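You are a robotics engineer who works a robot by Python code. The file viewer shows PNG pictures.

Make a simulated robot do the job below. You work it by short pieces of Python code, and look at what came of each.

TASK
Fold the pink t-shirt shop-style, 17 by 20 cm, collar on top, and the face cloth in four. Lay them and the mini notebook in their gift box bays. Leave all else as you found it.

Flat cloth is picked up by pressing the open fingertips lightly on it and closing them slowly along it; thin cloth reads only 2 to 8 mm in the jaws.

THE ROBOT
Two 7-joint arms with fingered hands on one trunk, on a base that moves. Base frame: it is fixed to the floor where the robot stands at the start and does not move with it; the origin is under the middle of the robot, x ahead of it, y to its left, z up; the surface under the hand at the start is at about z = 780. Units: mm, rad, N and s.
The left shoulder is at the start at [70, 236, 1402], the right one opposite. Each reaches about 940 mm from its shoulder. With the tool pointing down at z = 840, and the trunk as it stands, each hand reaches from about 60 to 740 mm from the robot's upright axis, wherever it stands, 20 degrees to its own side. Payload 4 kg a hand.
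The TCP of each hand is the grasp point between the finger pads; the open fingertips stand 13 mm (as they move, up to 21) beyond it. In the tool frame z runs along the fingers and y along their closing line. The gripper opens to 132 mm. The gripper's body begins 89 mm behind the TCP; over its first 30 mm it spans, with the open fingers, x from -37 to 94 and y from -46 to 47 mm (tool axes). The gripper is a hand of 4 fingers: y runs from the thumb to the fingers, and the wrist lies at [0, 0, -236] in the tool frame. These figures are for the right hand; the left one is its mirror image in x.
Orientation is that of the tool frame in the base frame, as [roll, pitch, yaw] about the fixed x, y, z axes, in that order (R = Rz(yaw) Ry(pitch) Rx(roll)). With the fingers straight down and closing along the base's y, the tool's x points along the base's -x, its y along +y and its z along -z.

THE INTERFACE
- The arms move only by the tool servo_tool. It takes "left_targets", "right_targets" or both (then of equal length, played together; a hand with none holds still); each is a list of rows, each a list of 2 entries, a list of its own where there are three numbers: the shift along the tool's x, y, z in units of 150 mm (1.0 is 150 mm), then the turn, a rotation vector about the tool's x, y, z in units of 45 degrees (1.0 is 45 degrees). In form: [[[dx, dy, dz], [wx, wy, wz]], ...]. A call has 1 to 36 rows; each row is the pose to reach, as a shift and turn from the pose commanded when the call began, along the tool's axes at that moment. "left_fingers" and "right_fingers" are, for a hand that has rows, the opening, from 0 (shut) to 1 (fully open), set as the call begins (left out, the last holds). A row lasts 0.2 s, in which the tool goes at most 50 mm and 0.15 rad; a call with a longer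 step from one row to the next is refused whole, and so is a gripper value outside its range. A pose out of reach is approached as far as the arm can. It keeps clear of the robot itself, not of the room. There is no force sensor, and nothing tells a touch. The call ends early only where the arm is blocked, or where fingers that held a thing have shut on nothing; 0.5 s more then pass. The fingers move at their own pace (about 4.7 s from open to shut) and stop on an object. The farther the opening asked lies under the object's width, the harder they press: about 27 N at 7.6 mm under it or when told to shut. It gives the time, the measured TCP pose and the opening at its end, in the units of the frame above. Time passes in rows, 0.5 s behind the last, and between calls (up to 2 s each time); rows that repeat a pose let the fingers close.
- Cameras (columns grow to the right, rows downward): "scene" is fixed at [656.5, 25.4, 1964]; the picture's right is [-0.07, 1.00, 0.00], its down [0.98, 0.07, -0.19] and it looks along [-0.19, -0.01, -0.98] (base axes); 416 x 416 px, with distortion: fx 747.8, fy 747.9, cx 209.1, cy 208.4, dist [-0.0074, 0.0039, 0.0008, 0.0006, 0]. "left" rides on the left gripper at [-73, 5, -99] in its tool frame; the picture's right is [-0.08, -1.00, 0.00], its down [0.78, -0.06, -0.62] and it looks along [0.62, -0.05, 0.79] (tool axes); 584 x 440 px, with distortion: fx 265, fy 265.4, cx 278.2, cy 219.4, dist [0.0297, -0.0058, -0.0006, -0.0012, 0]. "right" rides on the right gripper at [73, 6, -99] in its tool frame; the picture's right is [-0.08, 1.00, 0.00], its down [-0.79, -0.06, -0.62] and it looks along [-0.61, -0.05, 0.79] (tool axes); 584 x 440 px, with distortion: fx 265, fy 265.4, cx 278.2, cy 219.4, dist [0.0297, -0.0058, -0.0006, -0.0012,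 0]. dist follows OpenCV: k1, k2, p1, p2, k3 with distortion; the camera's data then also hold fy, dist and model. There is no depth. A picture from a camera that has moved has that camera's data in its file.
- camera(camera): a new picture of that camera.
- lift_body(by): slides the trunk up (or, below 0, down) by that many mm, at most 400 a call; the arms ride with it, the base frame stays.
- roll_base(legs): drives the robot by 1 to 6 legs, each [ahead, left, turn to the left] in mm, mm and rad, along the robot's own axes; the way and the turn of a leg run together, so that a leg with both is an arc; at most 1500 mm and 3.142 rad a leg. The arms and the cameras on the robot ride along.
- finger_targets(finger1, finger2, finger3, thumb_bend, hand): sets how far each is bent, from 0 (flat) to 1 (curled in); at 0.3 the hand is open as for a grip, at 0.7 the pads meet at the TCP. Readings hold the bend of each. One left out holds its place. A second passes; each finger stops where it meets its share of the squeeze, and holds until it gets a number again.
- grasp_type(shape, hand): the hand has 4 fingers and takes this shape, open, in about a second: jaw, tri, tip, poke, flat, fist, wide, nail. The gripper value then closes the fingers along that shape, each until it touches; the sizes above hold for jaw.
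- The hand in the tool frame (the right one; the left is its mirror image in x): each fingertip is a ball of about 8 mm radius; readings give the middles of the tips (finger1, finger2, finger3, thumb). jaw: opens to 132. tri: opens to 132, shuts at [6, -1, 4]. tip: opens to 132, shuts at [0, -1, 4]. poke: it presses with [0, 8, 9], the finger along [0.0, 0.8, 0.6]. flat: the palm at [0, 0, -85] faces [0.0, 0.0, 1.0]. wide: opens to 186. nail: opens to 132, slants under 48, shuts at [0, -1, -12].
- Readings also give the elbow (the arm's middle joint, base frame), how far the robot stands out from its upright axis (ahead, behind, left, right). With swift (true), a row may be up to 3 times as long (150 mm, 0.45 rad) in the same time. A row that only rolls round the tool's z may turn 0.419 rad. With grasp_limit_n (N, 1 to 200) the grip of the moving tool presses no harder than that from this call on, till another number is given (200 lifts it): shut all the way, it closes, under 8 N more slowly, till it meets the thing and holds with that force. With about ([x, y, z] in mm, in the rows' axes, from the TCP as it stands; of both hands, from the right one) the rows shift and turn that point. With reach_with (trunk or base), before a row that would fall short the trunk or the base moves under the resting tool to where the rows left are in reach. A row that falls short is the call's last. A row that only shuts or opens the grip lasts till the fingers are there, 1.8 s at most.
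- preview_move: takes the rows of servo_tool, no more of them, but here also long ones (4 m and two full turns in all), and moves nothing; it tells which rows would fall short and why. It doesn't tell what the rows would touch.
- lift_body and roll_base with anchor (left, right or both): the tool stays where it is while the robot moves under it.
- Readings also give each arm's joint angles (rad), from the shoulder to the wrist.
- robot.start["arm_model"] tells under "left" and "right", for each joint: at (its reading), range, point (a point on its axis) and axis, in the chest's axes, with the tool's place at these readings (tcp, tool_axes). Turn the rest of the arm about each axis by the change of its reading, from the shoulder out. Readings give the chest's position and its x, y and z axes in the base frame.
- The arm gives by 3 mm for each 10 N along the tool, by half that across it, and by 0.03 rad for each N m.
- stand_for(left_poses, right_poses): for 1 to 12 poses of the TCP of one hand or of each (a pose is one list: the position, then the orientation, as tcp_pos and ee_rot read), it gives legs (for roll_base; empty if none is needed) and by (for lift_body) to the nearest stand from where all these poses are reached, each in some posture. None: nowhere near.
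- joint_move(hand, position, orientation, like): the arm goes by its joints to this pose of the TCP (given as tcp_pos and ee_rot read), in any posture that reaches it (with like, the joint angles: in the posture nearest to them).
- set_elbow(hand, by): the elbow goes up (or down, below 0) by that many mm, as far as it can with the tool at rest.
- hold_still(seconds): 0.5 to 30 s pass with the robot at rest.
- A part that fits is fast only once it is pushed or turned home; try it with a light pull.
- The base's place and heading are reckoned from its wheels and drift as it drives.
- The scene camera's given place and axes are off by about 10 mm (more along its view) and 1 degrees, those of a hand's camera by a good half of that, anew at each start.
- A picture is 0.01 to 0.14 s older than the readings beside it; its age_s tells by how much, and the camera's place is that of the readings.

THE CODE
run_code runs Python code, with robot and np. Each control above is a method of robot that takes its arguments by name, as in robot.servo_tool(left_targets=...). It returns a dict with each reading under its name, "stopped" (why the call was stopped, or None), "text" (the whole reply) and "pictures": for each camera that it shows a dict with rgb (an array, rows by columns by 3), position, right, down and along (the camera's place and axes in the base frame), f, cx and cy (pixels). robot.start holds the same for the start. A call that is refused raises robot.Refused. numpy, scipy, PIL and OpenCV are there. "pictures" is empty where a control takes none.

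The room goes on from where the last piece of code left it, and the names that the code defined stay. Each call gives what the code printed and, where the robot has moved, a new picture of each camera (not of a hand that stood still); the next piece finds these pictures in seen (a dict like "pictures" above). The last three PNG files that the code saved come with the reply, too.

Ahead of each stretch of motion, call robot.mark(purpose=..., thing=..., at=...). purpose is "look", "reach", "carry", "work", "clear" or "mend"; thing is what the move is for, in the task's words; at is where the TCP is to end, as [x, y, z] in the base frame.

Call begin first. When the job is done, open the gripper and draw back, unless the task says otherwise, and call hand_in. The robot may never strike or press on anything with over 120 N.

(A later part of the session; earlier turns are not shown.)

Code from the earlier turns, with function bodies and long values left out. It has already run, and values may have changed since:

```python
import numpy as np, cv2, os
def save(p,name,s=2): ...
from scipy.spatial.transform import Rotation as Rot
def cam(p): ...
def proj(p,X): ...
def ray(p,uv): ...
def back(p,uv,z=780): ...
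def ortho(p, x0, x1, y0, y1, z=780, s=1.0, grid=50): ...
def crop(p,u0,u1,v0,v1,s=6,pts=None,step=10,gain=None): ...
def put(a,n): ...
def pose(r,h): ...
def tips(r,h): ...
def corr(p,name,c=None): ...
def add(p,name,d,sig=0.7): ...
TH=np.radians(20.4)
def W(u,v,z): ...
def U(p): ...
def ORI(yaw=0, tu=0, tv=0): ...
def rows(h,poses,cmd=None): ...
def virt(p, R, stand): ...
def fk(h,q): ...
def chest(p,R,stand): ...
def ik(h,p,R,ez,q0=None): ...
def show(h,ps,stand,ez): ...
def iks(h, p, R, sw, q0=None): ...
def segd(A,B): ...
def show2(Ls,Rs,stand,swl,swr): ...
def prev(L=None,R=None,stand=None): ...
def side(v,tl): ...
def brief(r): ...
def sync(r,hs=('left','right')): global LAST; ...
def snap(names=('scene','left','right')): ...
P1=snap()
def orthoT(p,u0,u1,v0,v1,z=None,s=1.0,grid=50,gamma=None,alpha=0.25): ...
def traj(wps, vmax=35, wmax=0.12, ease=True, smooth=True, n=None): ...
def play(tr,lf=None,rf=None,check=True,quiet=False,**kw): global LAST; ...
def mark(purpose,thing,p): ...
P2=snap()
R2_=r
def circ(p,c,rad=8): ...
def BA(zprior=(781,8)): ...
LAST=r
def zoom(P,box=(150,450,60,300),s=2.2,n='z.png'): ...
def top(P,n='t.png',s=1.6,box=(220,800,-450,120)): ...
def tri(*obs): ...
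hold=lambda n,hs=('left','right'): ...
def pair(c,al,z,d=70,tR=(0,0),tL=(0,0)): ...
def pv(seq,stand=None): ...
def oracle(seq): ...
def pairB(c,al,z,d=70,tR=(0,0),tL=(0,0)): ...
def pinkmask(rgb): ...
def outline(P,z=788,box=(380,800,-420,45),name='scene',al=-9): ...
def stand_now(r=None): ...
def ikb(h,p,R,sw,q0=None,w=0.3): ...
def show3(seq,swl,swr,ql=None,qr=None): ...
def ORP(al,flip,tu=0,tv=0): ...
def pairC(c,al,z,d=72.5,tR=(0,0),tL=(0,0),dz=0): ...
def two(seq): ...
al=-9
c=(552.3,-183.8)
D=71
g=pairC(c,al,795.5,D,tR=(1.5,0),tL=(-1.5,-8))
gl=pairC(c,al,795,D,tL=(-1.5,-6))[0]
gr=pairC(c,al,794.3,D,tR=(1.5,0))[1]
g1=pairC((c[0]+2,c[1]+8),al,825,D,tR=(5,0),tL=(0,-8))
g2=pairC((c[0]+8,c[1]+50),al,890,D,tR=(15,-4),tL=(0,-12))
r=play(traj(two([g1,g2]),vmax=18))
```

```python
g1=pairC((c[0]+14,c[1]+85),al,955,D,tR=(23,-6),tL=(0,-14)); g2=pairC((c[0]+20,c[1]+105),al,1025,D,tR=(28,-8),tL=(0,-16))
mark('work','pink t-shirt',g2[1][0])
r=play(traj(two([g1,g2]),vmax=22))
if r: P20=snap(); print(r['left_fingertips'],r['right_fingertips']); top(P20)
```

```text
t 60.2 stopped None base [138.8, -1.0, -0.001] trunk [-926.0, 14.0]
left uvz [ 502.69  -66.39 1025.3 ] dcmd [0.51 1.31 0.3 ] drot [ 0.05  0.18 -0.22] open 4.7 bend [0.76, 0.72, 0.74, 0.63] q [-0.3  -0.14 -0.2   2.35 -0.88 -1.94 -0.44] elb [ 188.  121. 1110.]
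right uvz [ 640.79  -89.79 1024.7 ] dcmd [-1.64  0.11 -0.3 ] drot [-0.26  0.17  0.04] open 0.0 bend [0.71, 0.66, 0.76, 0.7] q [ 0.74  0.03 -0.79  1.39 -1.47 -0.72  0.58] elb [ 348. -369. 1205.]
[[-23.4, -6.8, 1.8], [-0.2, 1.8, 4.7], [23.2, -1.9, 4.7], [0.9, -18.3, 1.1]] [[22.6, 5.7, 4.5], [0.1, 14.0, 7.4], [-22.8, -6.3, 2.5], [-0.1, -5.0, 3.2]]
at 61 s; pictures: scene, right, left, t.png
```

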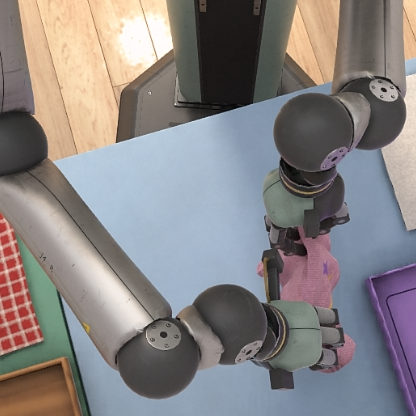

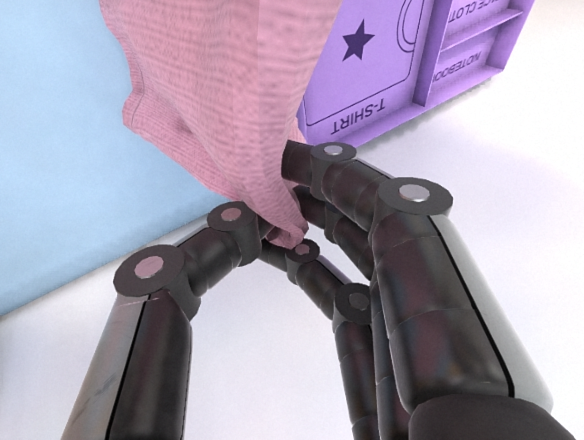

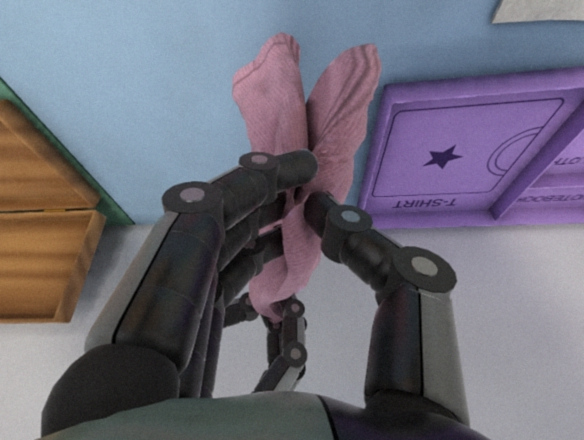

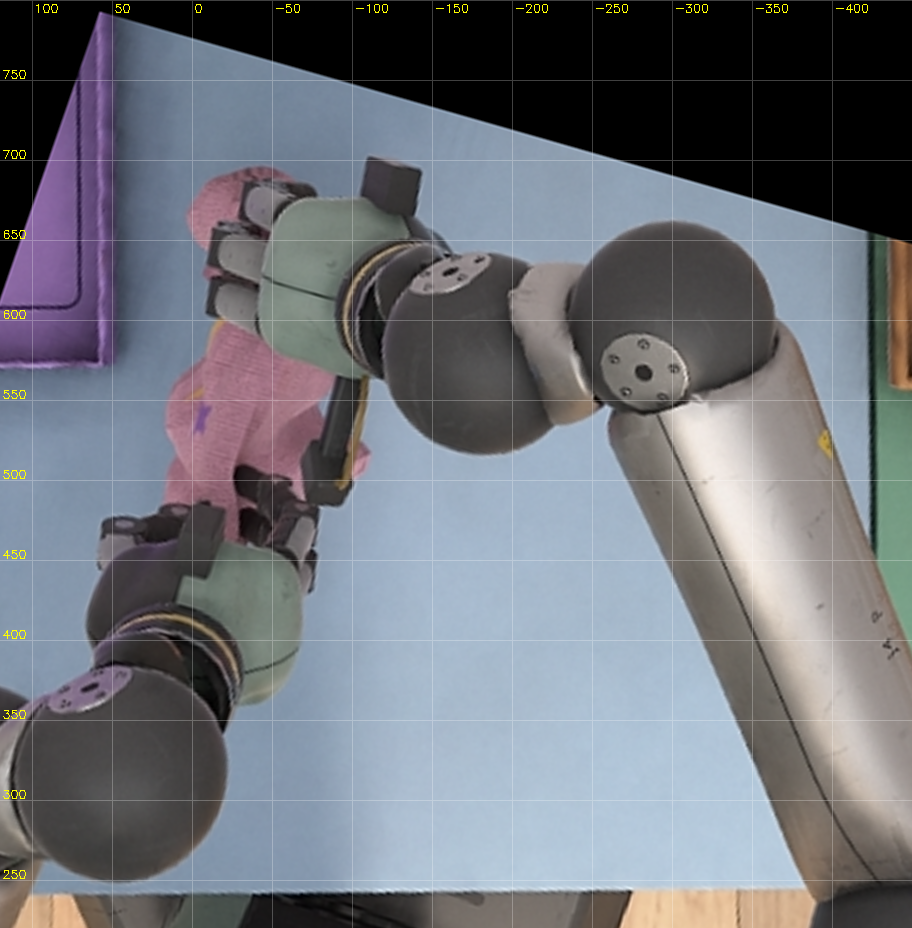

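```python
pl=corr(P20['left'],'left'); pr=corr(P20['right'],'right'); ps=corr(P20['scene'],'scene')
for z in(840,860,880): print(z,U(back(pl,[(283,33),(375,43),(233,80)],z))[:,:2].round().tolist(),U(back(pr,[(123,122),(134,90),(300,130)],z))[:,:2].round().tolist(),U(back(ps,[(355,345),(330,373)],z))[:,:2].round().tolist())
put(crop(P20['right'],290,550,0,170,5,step=20,gain=1.4),'a.png'); put(crop(P20['left'],340,584,50,250,5,step=20,gain=0.8),'b.png'); put(crop(P1['left'],0,320,0,270,4,step=20,gain=0.8),'c.png')
```

```text
840 [[492.0, -68.0], [506.0, 11.0], [527.0, -120.0]] [[650.0, -145.0], [631.0, -123.0], [735.0, 27.0]] [[664.0, -8.0], [693.0, -56.0]]
860 [[485.0, -68.0], [498.0, 6.0], [518.0, -116.0]] [[643.0, -143.0], [625.0, -122.0], [721.0, 16.0]] [[664.0, -11.0], [692.0, -59.0]]
880 [[478.0, -67.0], [490.0, 1.0], [508.0, -111.0]] [[636.0, -140.0], [619.0, -122.0], [708.0, 6.0]] [[663.0, -15.0], [690.0, -61.0]]
at 61 s; pictures: a.png, b.png, c.png
```

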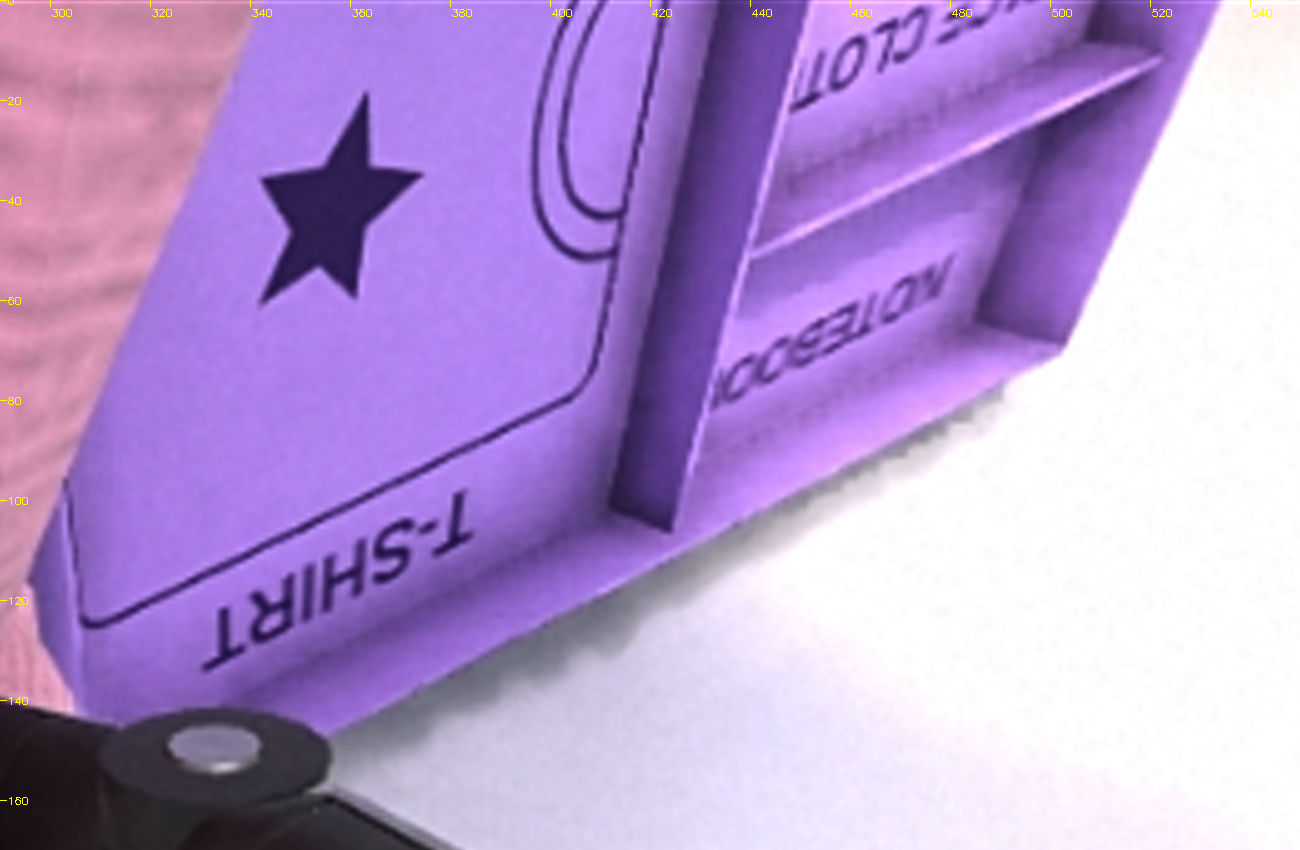

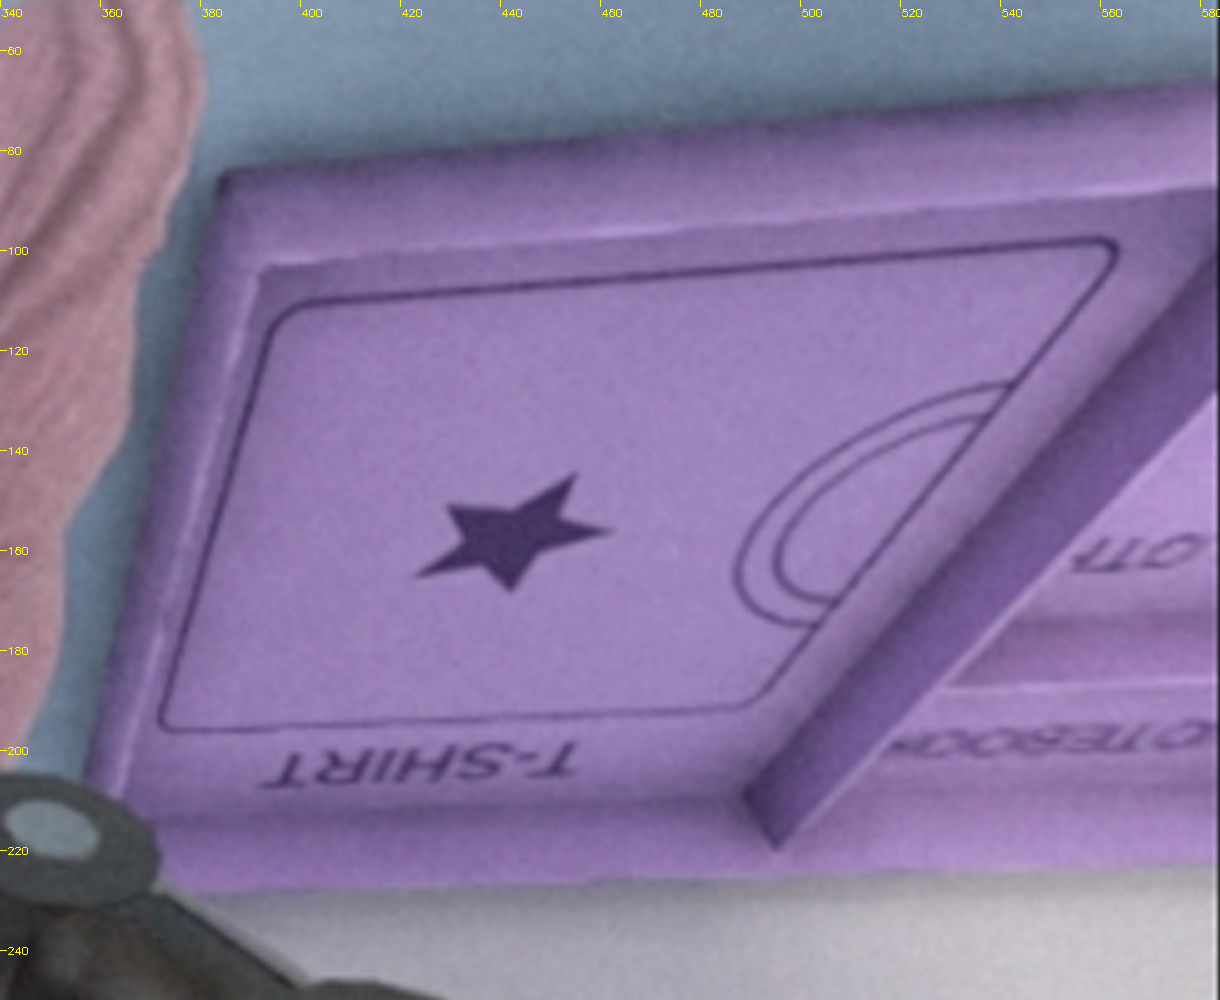

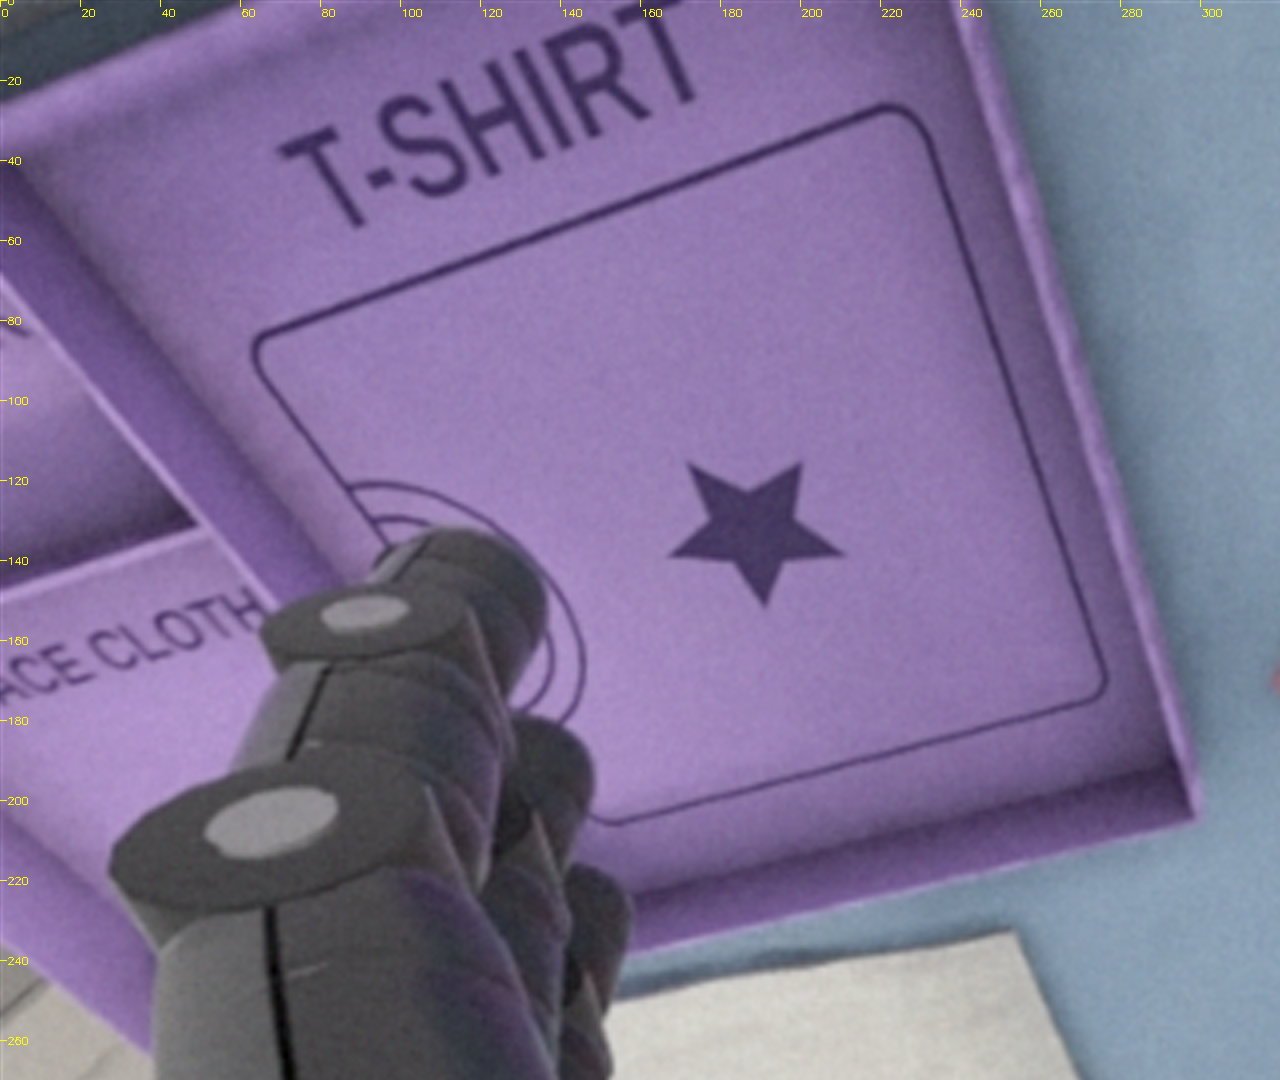

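```python
L20=lambda uv:(P20['left'],'left',uv); R20=lambda uv:(P20['right'],'right',uv); L1_=lambda uv:(P1['left'],'left',uv)
print('star',tri(R20((357,41)),L20((441.5,156.5)),L1_((187.5,131))))
print('rim nr',tri(L20((392,103)),L1_((299,205))))
print('div top far',tri(R20((424.5,106)),L20((495,219.5))),'bottom',tri(R20((412,102)),L20((488.5,209))))
print('div2 top',tri(R20((440,51)),L20((526,188)),L1_((50,131))))
print('floor',U(back(pr,[(485,64),(412,102),(507,8)],783)), 'rim',U(back(pr,[(503,70),(522,12),(533,0),(360,145)],822)))
put(np.vstack([orthoT(pr,540,860,20,520,z=783,s=2,grid=20,gamma=1.4),orthoT(pl,540,860,20,520,z=783,s=2,grid=20)]),'a.png')
```

```text
star (array([691.28, 159.48, 781.96]), np.float64(2.3))
rim nr (array([575.17,  49.  , 820.74]), np.float64(1.4))
div top far (array([820.1 , 286.88, 812.83]), np.float64(0.0)) bottom (array([822.58, 287.76, 786.35]), np.float64(0.7))
div2 top (array([738.75, 290.66, 812.24]), np.float64(2.2))
floor [[823.01 471.26 783.  ]
 [824.8  290.86 783.  ]
 [737.04 471.96 783.  ]] rim [[821.85 463.66 822.  ]
 [731.34 444.97 822.  ]
 [720.87 461.06 822.  ]
 [822.75 141.4  822.  ]]
at 61 s; pictures: a.png
```

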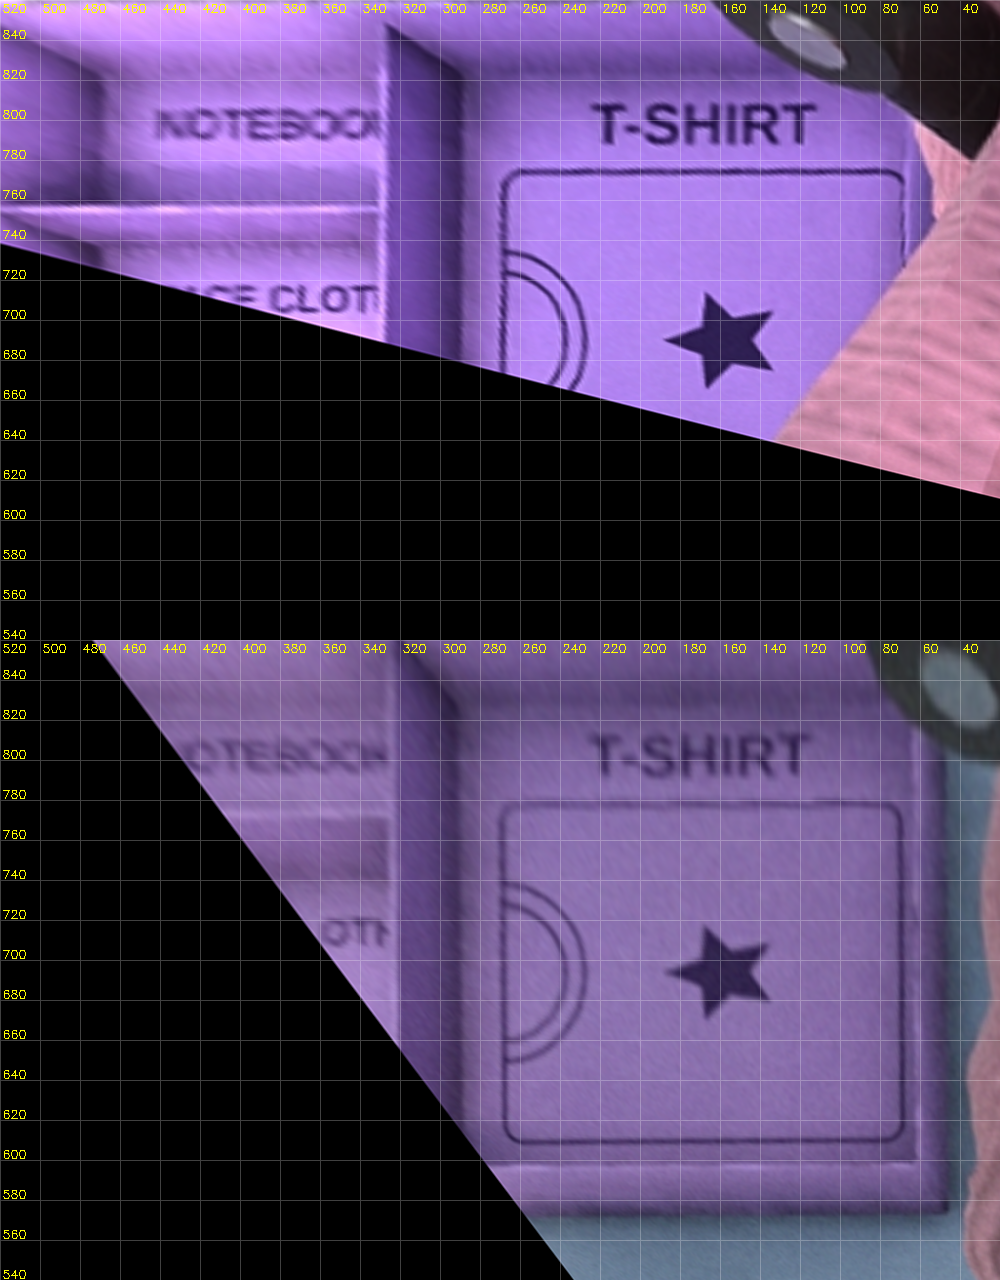

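```python
def toolpt(P,r,h,uv,x):
    p,R=pose(r,h); C,Dd=ray(corr(P[h],h),uv); Ct=R.T@(C-p); dt=Dd@R
    return Ct+dt*((x-Ct[0])/dt[:,0])[:,None]
print('closed f',toolpt(P20,r,'right',[(333,151),(411,193)],33),'thumb',toolpt(P20,r,'right',[(232,214),(140,263)],10))
print('44 f',toolpt(P2,R2_,'right',[(396,148),(483,198)],33),'thumb',toolpt(P2,R2_,'right',[(173,220),(86,283)],10))
def lay(tr0=30,tl0=12,u=692,v0=305):
    return [pairC((u,v0),0,1030,D,tR=(tr0,-8),tL=(tl0,-14)),pairC((u,v0-3),0,965,D,tR=(tr0,-6),tL=(tl0,-10)),pairC((u,225),0,930,D,tR=(tr0-3,-4),tL=(tl0+3,-8)),pairC((u,150),0,872,D,tR=(24,-2),tL=(18,-8)),pairC((u,100),0,830,D,tR=(22,0),tL=(20,-8))]
for st in[(150,-20,15,0),(165,-15,15,0),(180,0,15,0),(180,0,5,0),(180,30,10,0),(190,40,0,0),(190,0,25,0)]:
    print(st,oracle([(*g,st) for g in lay()]))
```

```text
closed f [[ 33.    23.38 -12.7 ]
 [ 33.    38.35 -41.47]] thumb [[ 10.   -15.68 -14.14]
 [ 10.   -42.8  -38.37]]
44 f [[ 33.    43.62 -15.69]
 [ 33.    52.88 -46.42]] thumb [[ 10.   -37.85 -17.04]
 [ 10.   -55.04 -46.38]]
(150, -20, 15, 0) (0, [])
(165, -15, 15, 0) (0, [])
(180, 0, 15, 0) (0, [])
(180, 0, 5, 0) (0, [])
(180, 30, 10, 0) (0, [])
(190, 40, 0, 0) (0, [])
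(190, 0, 25, 0) (0, [])
at 62 s; pictures: scene
```

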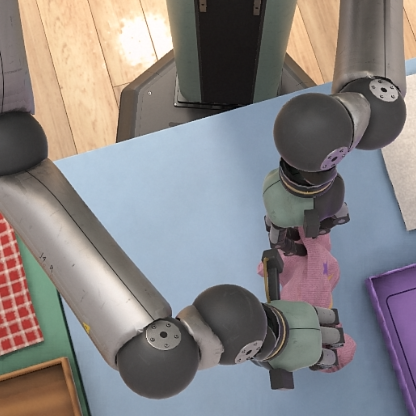

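```python
def leg_to(u,v,hd):
    x,y,h0=LAST['robot x, y, heading']; t=W(u,v,0); th=TH+np.radians(hd)-h0
    d=Rot.from_euler('z',-h0).as_matrix()[:2,:2]@(t[:2]-[x,y])
    V=np.eye(2) if abs(th)<1e-4 else np.array([[np.sin(th),-(1-np.cos(th))],[1-np.cos(th),np.sin(th)]])/th
    return [float(k) for k in (*np.linalg.solve(V,d),th)]
def roll(legs,**kw):
    global LAST
    x0,y0,h0=LAST['robot x, y, heading']; r=robot.roll_base(legs=legs,**kw); sync(r); brief(r); print(stand_now(r))
    if r['stopped']: print(r['text'][:500])
    return r
print(oracle([(*g,(175,20,5,0)) for g in lay()]))
mark('carry','pink t-shirt',lay()[0][1][0])
r=roll([leg_to(175,20,5)])
P21=snap()
```

```text
(0, [])
t 65.0 stopped None base [154.7, 75.3, 0.46] trunk [-927.0, 13.0]
left uvz [ 518.1   171.57 1024.7 ] dcmd [0. 0. 0.] drot [0. 0. 0.] open 4.7 bend [0.76, 0.72, 0.74, 0.63] q [-0.29 -0.09 -0.24  2.35 -0.82 -1.92 -0.44] elb [ 151.  217. 1108.]
right uvz [ 652.51  212.26 1024.6 ] dcmd [0. 0. 0.] drot [0. 0. 0.] open 0.0 bend [0.71, 0.66, 0.76, 0.7] q [ 0.74  0.03 -0.78  1.39 -1.46 -0.72  0.58] elb [ 512. -168. 1204.]
(np.float64(171.2449989377283), np.float64(16.65323808805462), np.float64(5.9560585760178695), 45.09999999999991)
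at 65 s; pictures: scene, right, left
```

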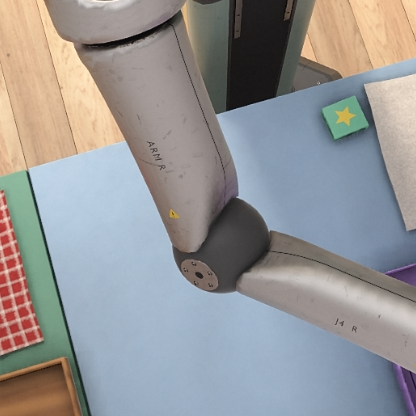

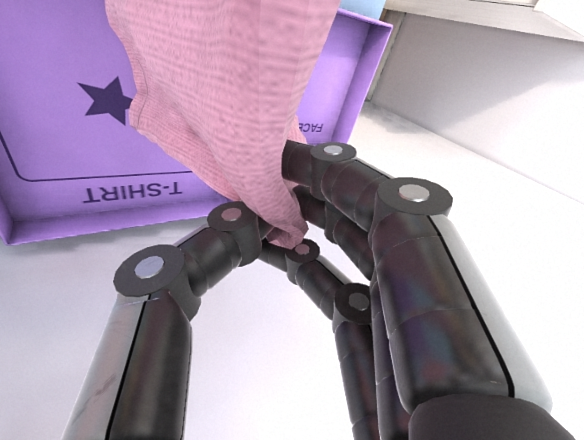

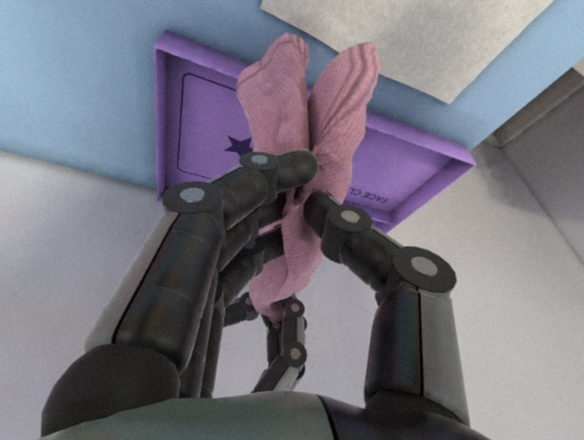

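```python
put(np.vstack([orthoT(corr(P21['right'],'right'),600,860,20,520,z=782.5,s=2,grid=20,gamma=1.4),orthoT(corr(P21['left'],'left'),440,780,20,520,z=782.5,s=2,grid=20)]),'a.png')
print(U(back(corr(P21['left'],'left'),[(156,43),(475,163)],821)))
```

```text
[[569.54  57.82 821.  ]
 [562.01 468.8  821.  ]]
at 65 s; pictures: a.png
```

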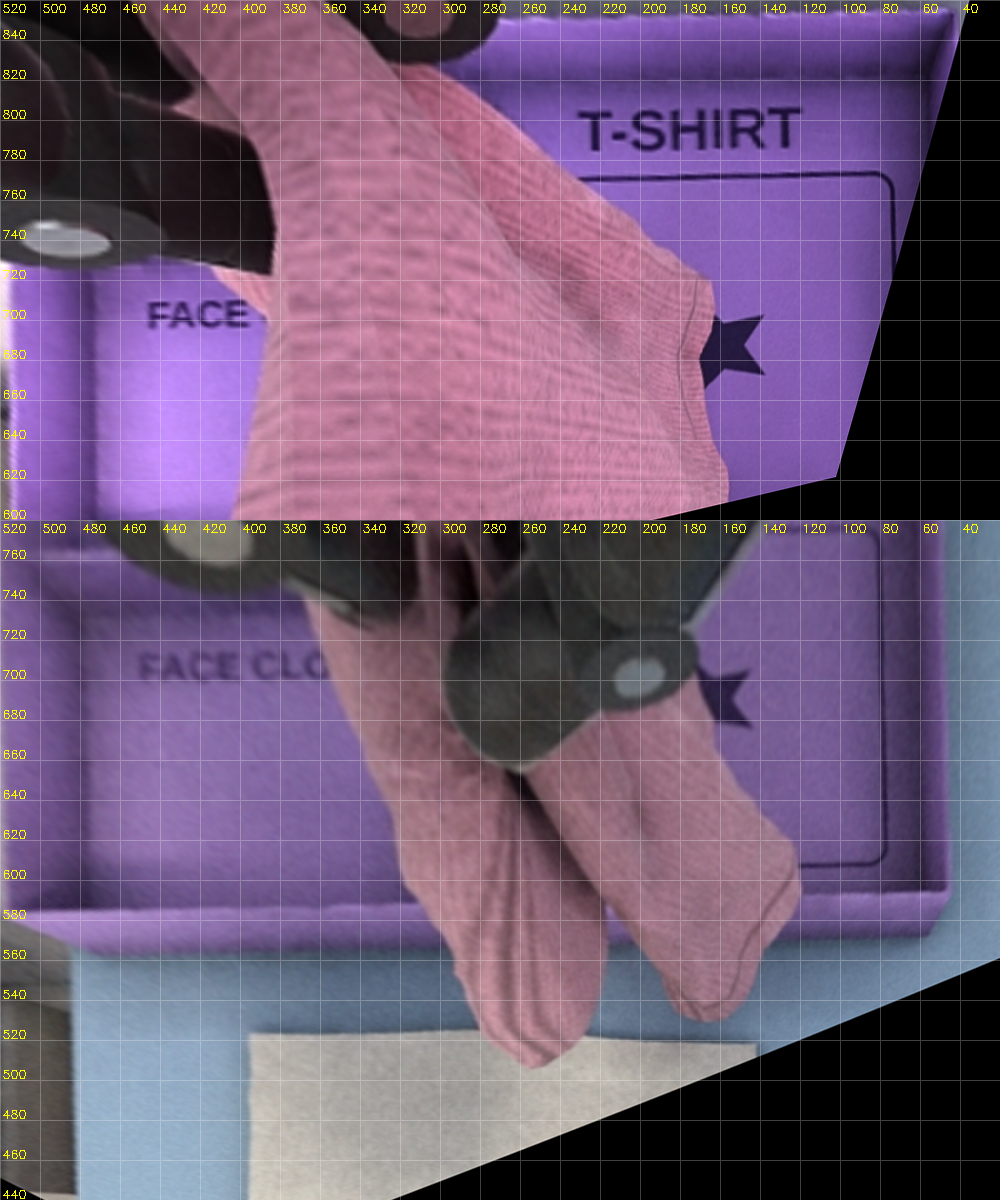

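```python
g=pairC((688,310),1,1022,D,tR=(28,-6),tL=(12,-11))
mark('carry','pink t-shirt',g[1][0])
r=play(traj(two([pairC((645,258),8,1032,D,tR=(28,-7),tL=(6,-14)),g]),vmax=24,wmax=0.07))
if r: P22=snap()
```

```text
t 69.0 stopped None base [154.7, 75.4, 0.46] trunk [-927.0, 13.0]
left uvz [ 615.95  307.59 1022.8 ] dcmd [-1.06 -1.17  0.8 ] drot [ 0.03 -0.2  -0.06] open 4.7 bend [0.76, 0.72, 0.74, 0.63] q [ 0.02 -0.07  0.07  2.09 -0.71 -1.96 -1.09] elb [ 257.  244. 1102.]
right uvz [ 759.38  310.26 1022.7 ] dcmd [ 0.39 -0.98  0.7 ] drot [ 0.01 -0.14  0.25] open 0.0 bend [0.71, 0.66, 0.76, 0.7] q [ 1.07 -0.25 -0.99  0.66 -1.05 -0.52  0.51] elb [ 550.  -64. 1305.]
at 69 s; pictures: scene, right, left
```

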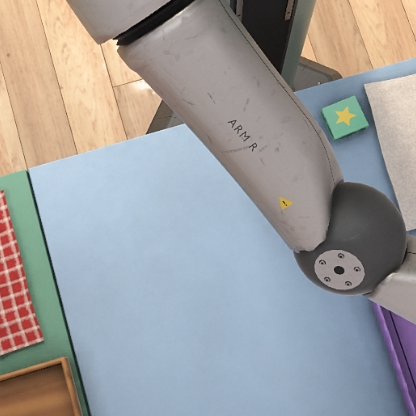

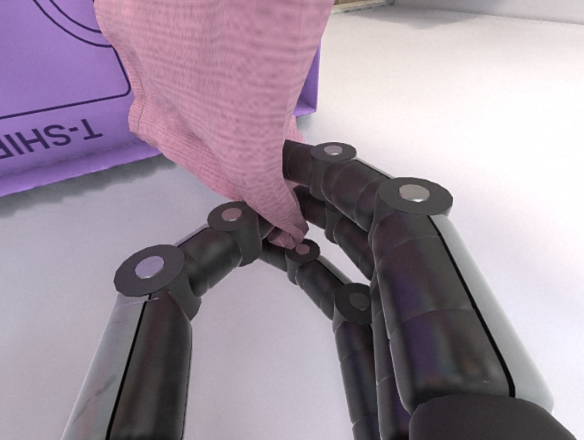

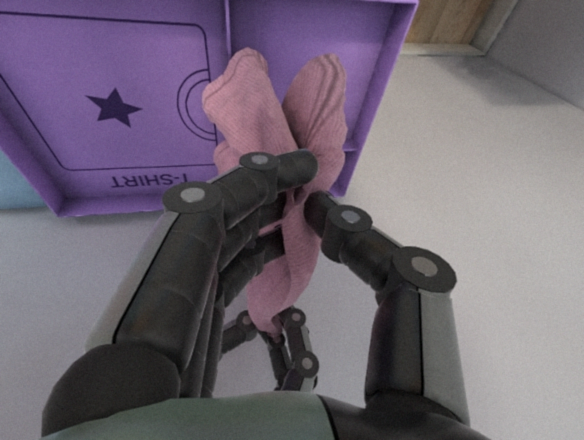

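```python
pl=corr(P22['left'],'left'); pr=corr(P22['right'],'right')
for z in(835,850,865): print(z,U(back(pl,[(247,48),(202,97),(268,65),(335,55),(285,100),(345,130)],z))[:,:2].round().tolist(),U(back(pr,[(128,125),(133,92),(95,10),(160,150)],z))[:,:2].round().tolist())
print('divider',U(back(pl,[(226,10),(229,50)],813)),'outline',U(back(pl,[(205,30),(210,165),(50,160)],782.5)))
put(crop(P22['left'],180,380,20,220,5,step=20,gain=0.8),'a.png')
```

```text
835 [[605.0, 312.0], [649.0, 268.0], [618.0, 332.0], [606.0, 397.0], [650.0, 353.0], [686.0, 433.0]] [[777.0, 261.0], [752.0, 275.0], [698.0, 271.0], [807.0, 279.0]]
850 [[600.0, 310.0], [642.0, 268.0], [612.0, 329.0], [601.0, 390.0], [643.0, 349.0], [677.0, 425.0]] [[772.0, 262.0], [748.0, 275.0], [697.0, 271.0], [800.0, 279.0]]
865 [[595.0, 308.0], [635.0, 269.0], [607.0, 326.0], [597.0, 384.0], [636.0, 345.0], [668.0, 416.0]] [[766.0, 262.0], [744.0, 275.0], [696.0, 271.0], [792.0, 278.0]]
divider [[583.87 295.5  813.  ]
 [614.15 297.01 813.  ]] outline [[607.83 275.93 782.5 ]
 [773.83 266.54 782.5 ]
 [760.55  72.84 782.5 ]]
at 69 s; pictures: a.png
```

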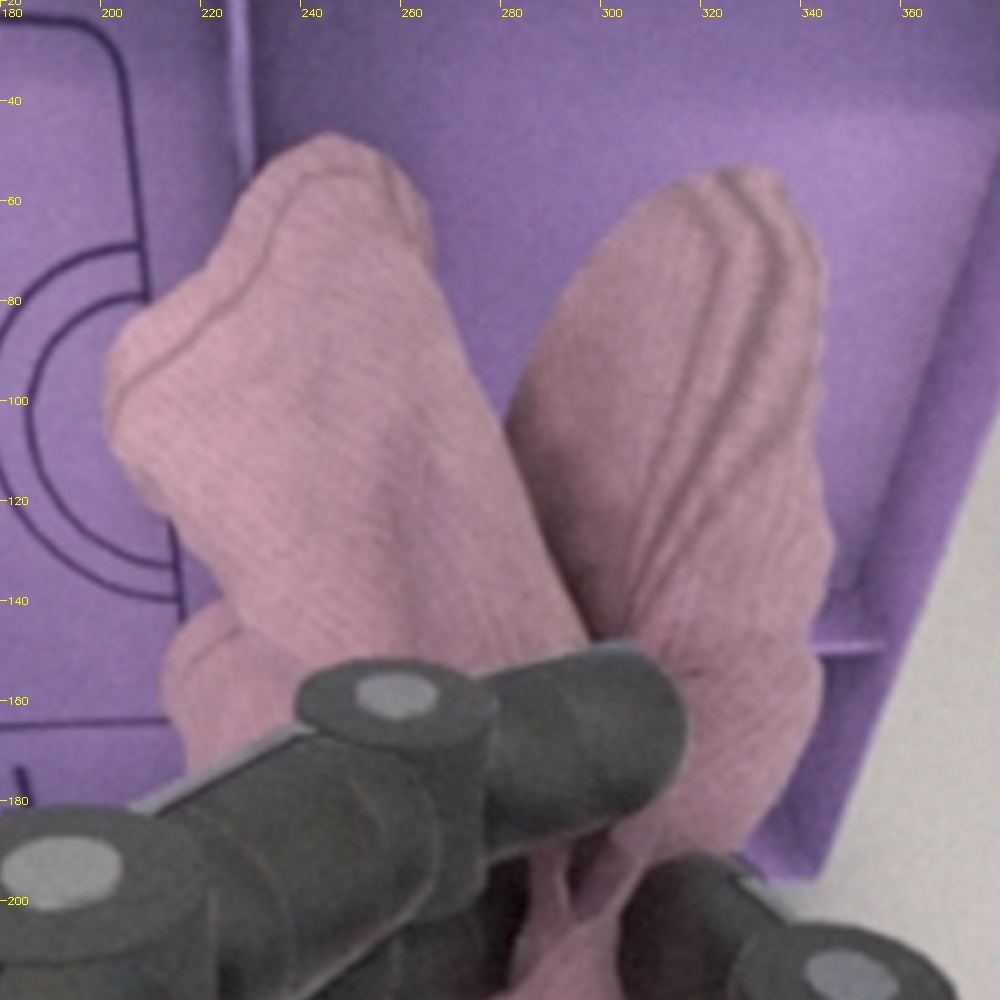

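```python
uc=687
seq=[pairC((uc,304),1,972,D,tR=(28,-5),tL=(13,-9)),pairC((uc,285),1,952,D,tR=(27,-4),tL=(14,-8)),pairC((uc,232),1,934,D,tR=(26,-3),tL=(15,-8)),pairC((uc,160),1,884,D,tR=(24,-2),tL=(18,-8)),pairC((uc,112),1,842,D,tR=(22,0),tL=(20,-8))]
mark('carry','pink t-shirt',seq[-1][1][0])
r=play(traj(two(seq),vmax=16))
if r: P23=snap()
```

```text
t 74.8 stopped None base [154.7, 75.4, 0.46] trunk [-927.0, 13.0]
left uvz [614.95 109.83 842.  ] dcmd [-1.06 -0.93  0.  ] drot [-0.21  0.22 -0.1 ] open 4.7 bend [0.76, 0.72, 0.74, 0.63] q [ 0.32  0.08 -0.88  1.37 -0.57 -1.67 -0.27] elb [ 344.  281. 1123.]
right uvz [757.9  112.36 842.1 ] dcmd [-0.09 -0.87  0.1 ] drot [ 0.1  -0.17  0.01] open 0.0 bend [0.71, 0.66, 0.76, 0.7] q [ 0.88  0.02 -1.06  0.59 -0.99 -0.34  0.23] elb [ 538. -159. 1237.]
at 75 s; pictures: scene, right, left
```

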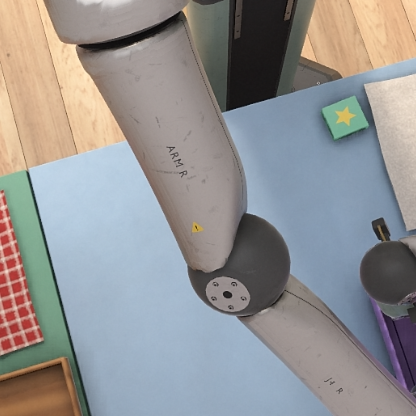

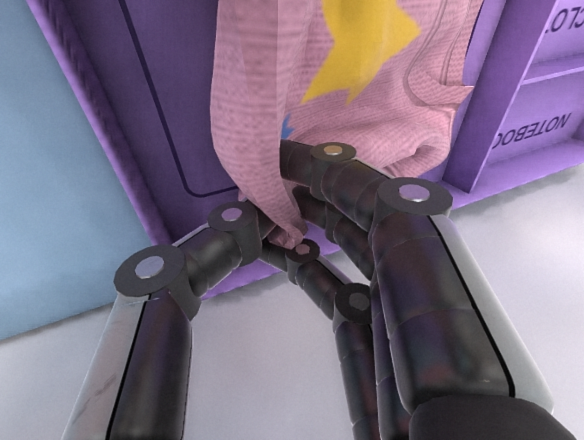

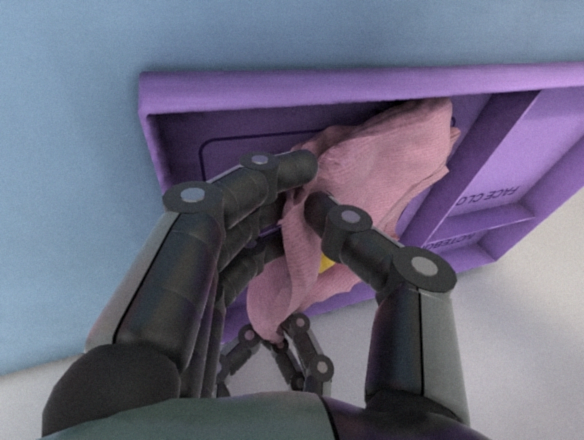

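```python
put(np.hstack([orthoT(corr(P23['right'],'right'),560,840,30,340,z=810,s=2.2,grid=20,gamma=1.4),orthoT(corr(P23['left'],'left'),560,840,30,340,z=810,s=2.2,grid=20)]),'a.png')
put(np.hstack([crop(P23['right'],200,520,0,260,2.3,step=20,gain=1.3),crop(P23['left'],220,520,60,320,2.3,step=20,gain=0.8)]),'b.png')
```

```text
at 75 s; pictures: a.png, b.png
```

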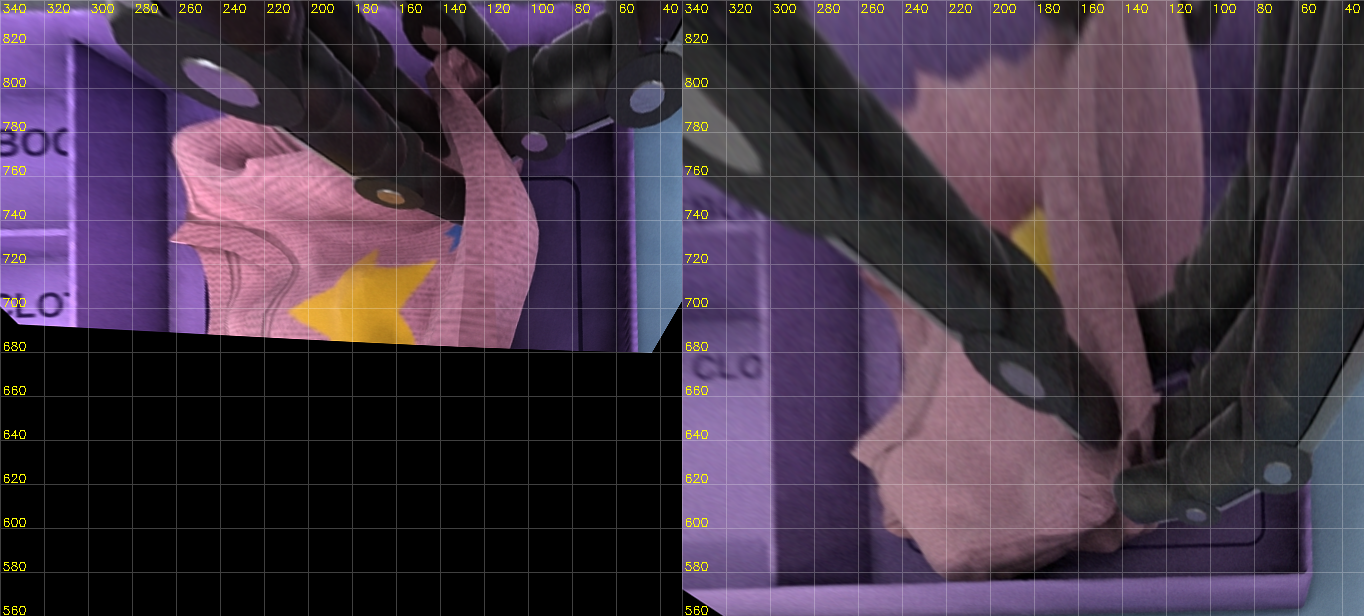

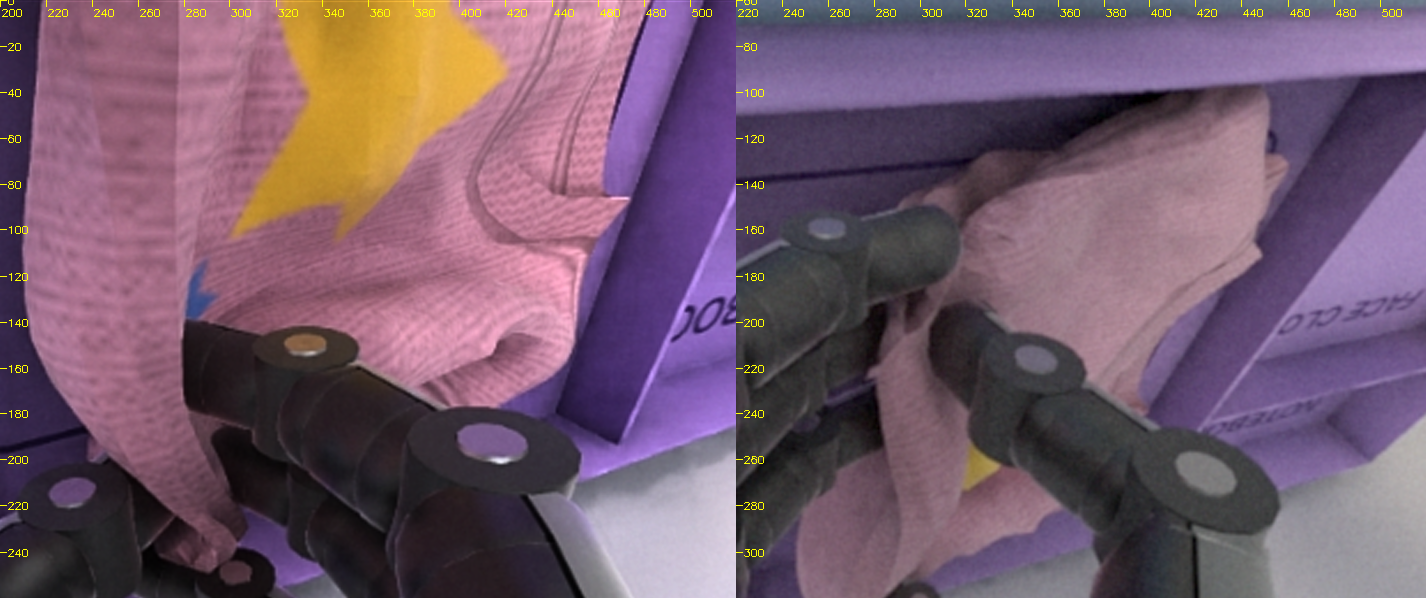

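```python
pre=[(109,839),(105,836),(103,834)]
mark('carry','pink t-shirt',pairC((uc,103),1,834,D)[1][0])
r=play(two([pairC((uc,v),1,z,D,tR=(22,0),tL=(20,-8)) for v,z in pre]),quiet=True)
sq=[(103,834),(103,834),(102,834),(100,836),(96,839),(91,844),(87,851),(85,862),(85,878),(87,895),(90,908),(92,913)]
seq=[pairC((uc,v),1,z,D,tR=(22,0),tL=(20,-8)) for v,z in sq]
mark('clear','pink t-shirt',seq[-1][1][0])
r=play(two(seq),lf=0.25,rf=0.25)
if r: P24=snap()
```

```text
t 80.0 stopped None base [154.7, 75.4, 0.46] trunk [-927.0, 13.0]
left uvz [615.49  89.47 912.8 ] dcmd [-0.52 -1.29 -0.2 ] drot [ 0.19  0.16 -0.16] open 32.9 bend [0.6, 0.6, 0.6, 0.6] q [ 0.27  0.01 -0.77  1.54 -0.58 -1.89 -0.35] elb [ 334.  255. 1119.]
right uvz [757.09  92.39 913.4 ] dcmd [-0.9  -0.84  0.4 ] drot [-0.02 -0.17  0.12] open 33.5 bend [0.6, 0.6, 0.6, 0.6] q [ 0.87  0.18 -0.98  0.95 -1.19 -0.45  0.45] elb [ 545. -213. 1239.]
at 80 s; pictures: scene, right, left
```

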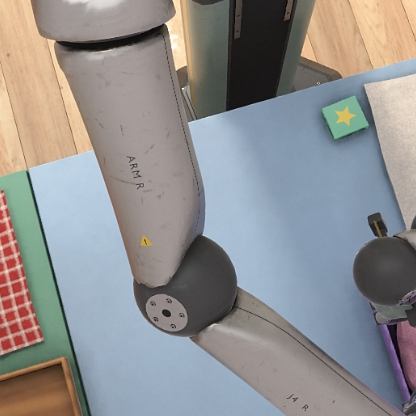

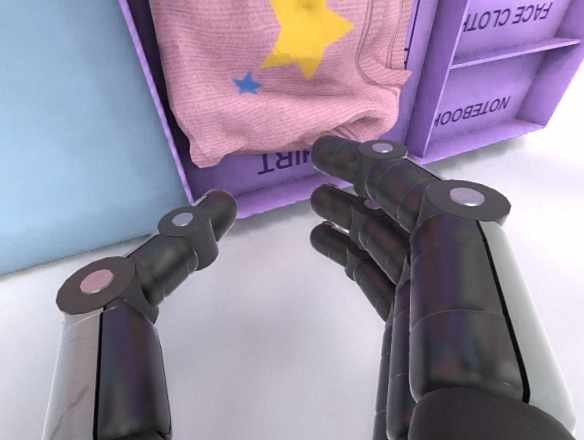

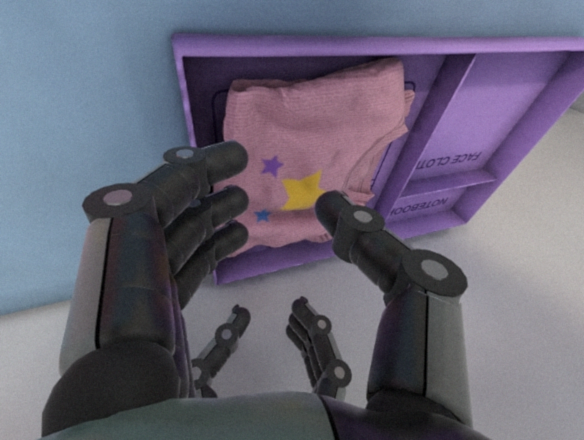

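```python
put(np.hstack([orthoT(corr(P24['right'],'right'),560,840,30,340,z=810,s=2.2,grid=20,gamma=1.4),orthoT(corr(P24['left'],'left'),560,840,30,340,z=810,s=2.2,grid=20)]),'a.png')
put(crop(P24['right'],130,440,0,220,4.2,step=20,gain=1.4),'b.png'); put(crop(P24['left'],170,480,30,280,4.2,step=20,gain=0.8),'c.png')
```

```text
at 80 s; pictures: a.png, b.png, c.png
```

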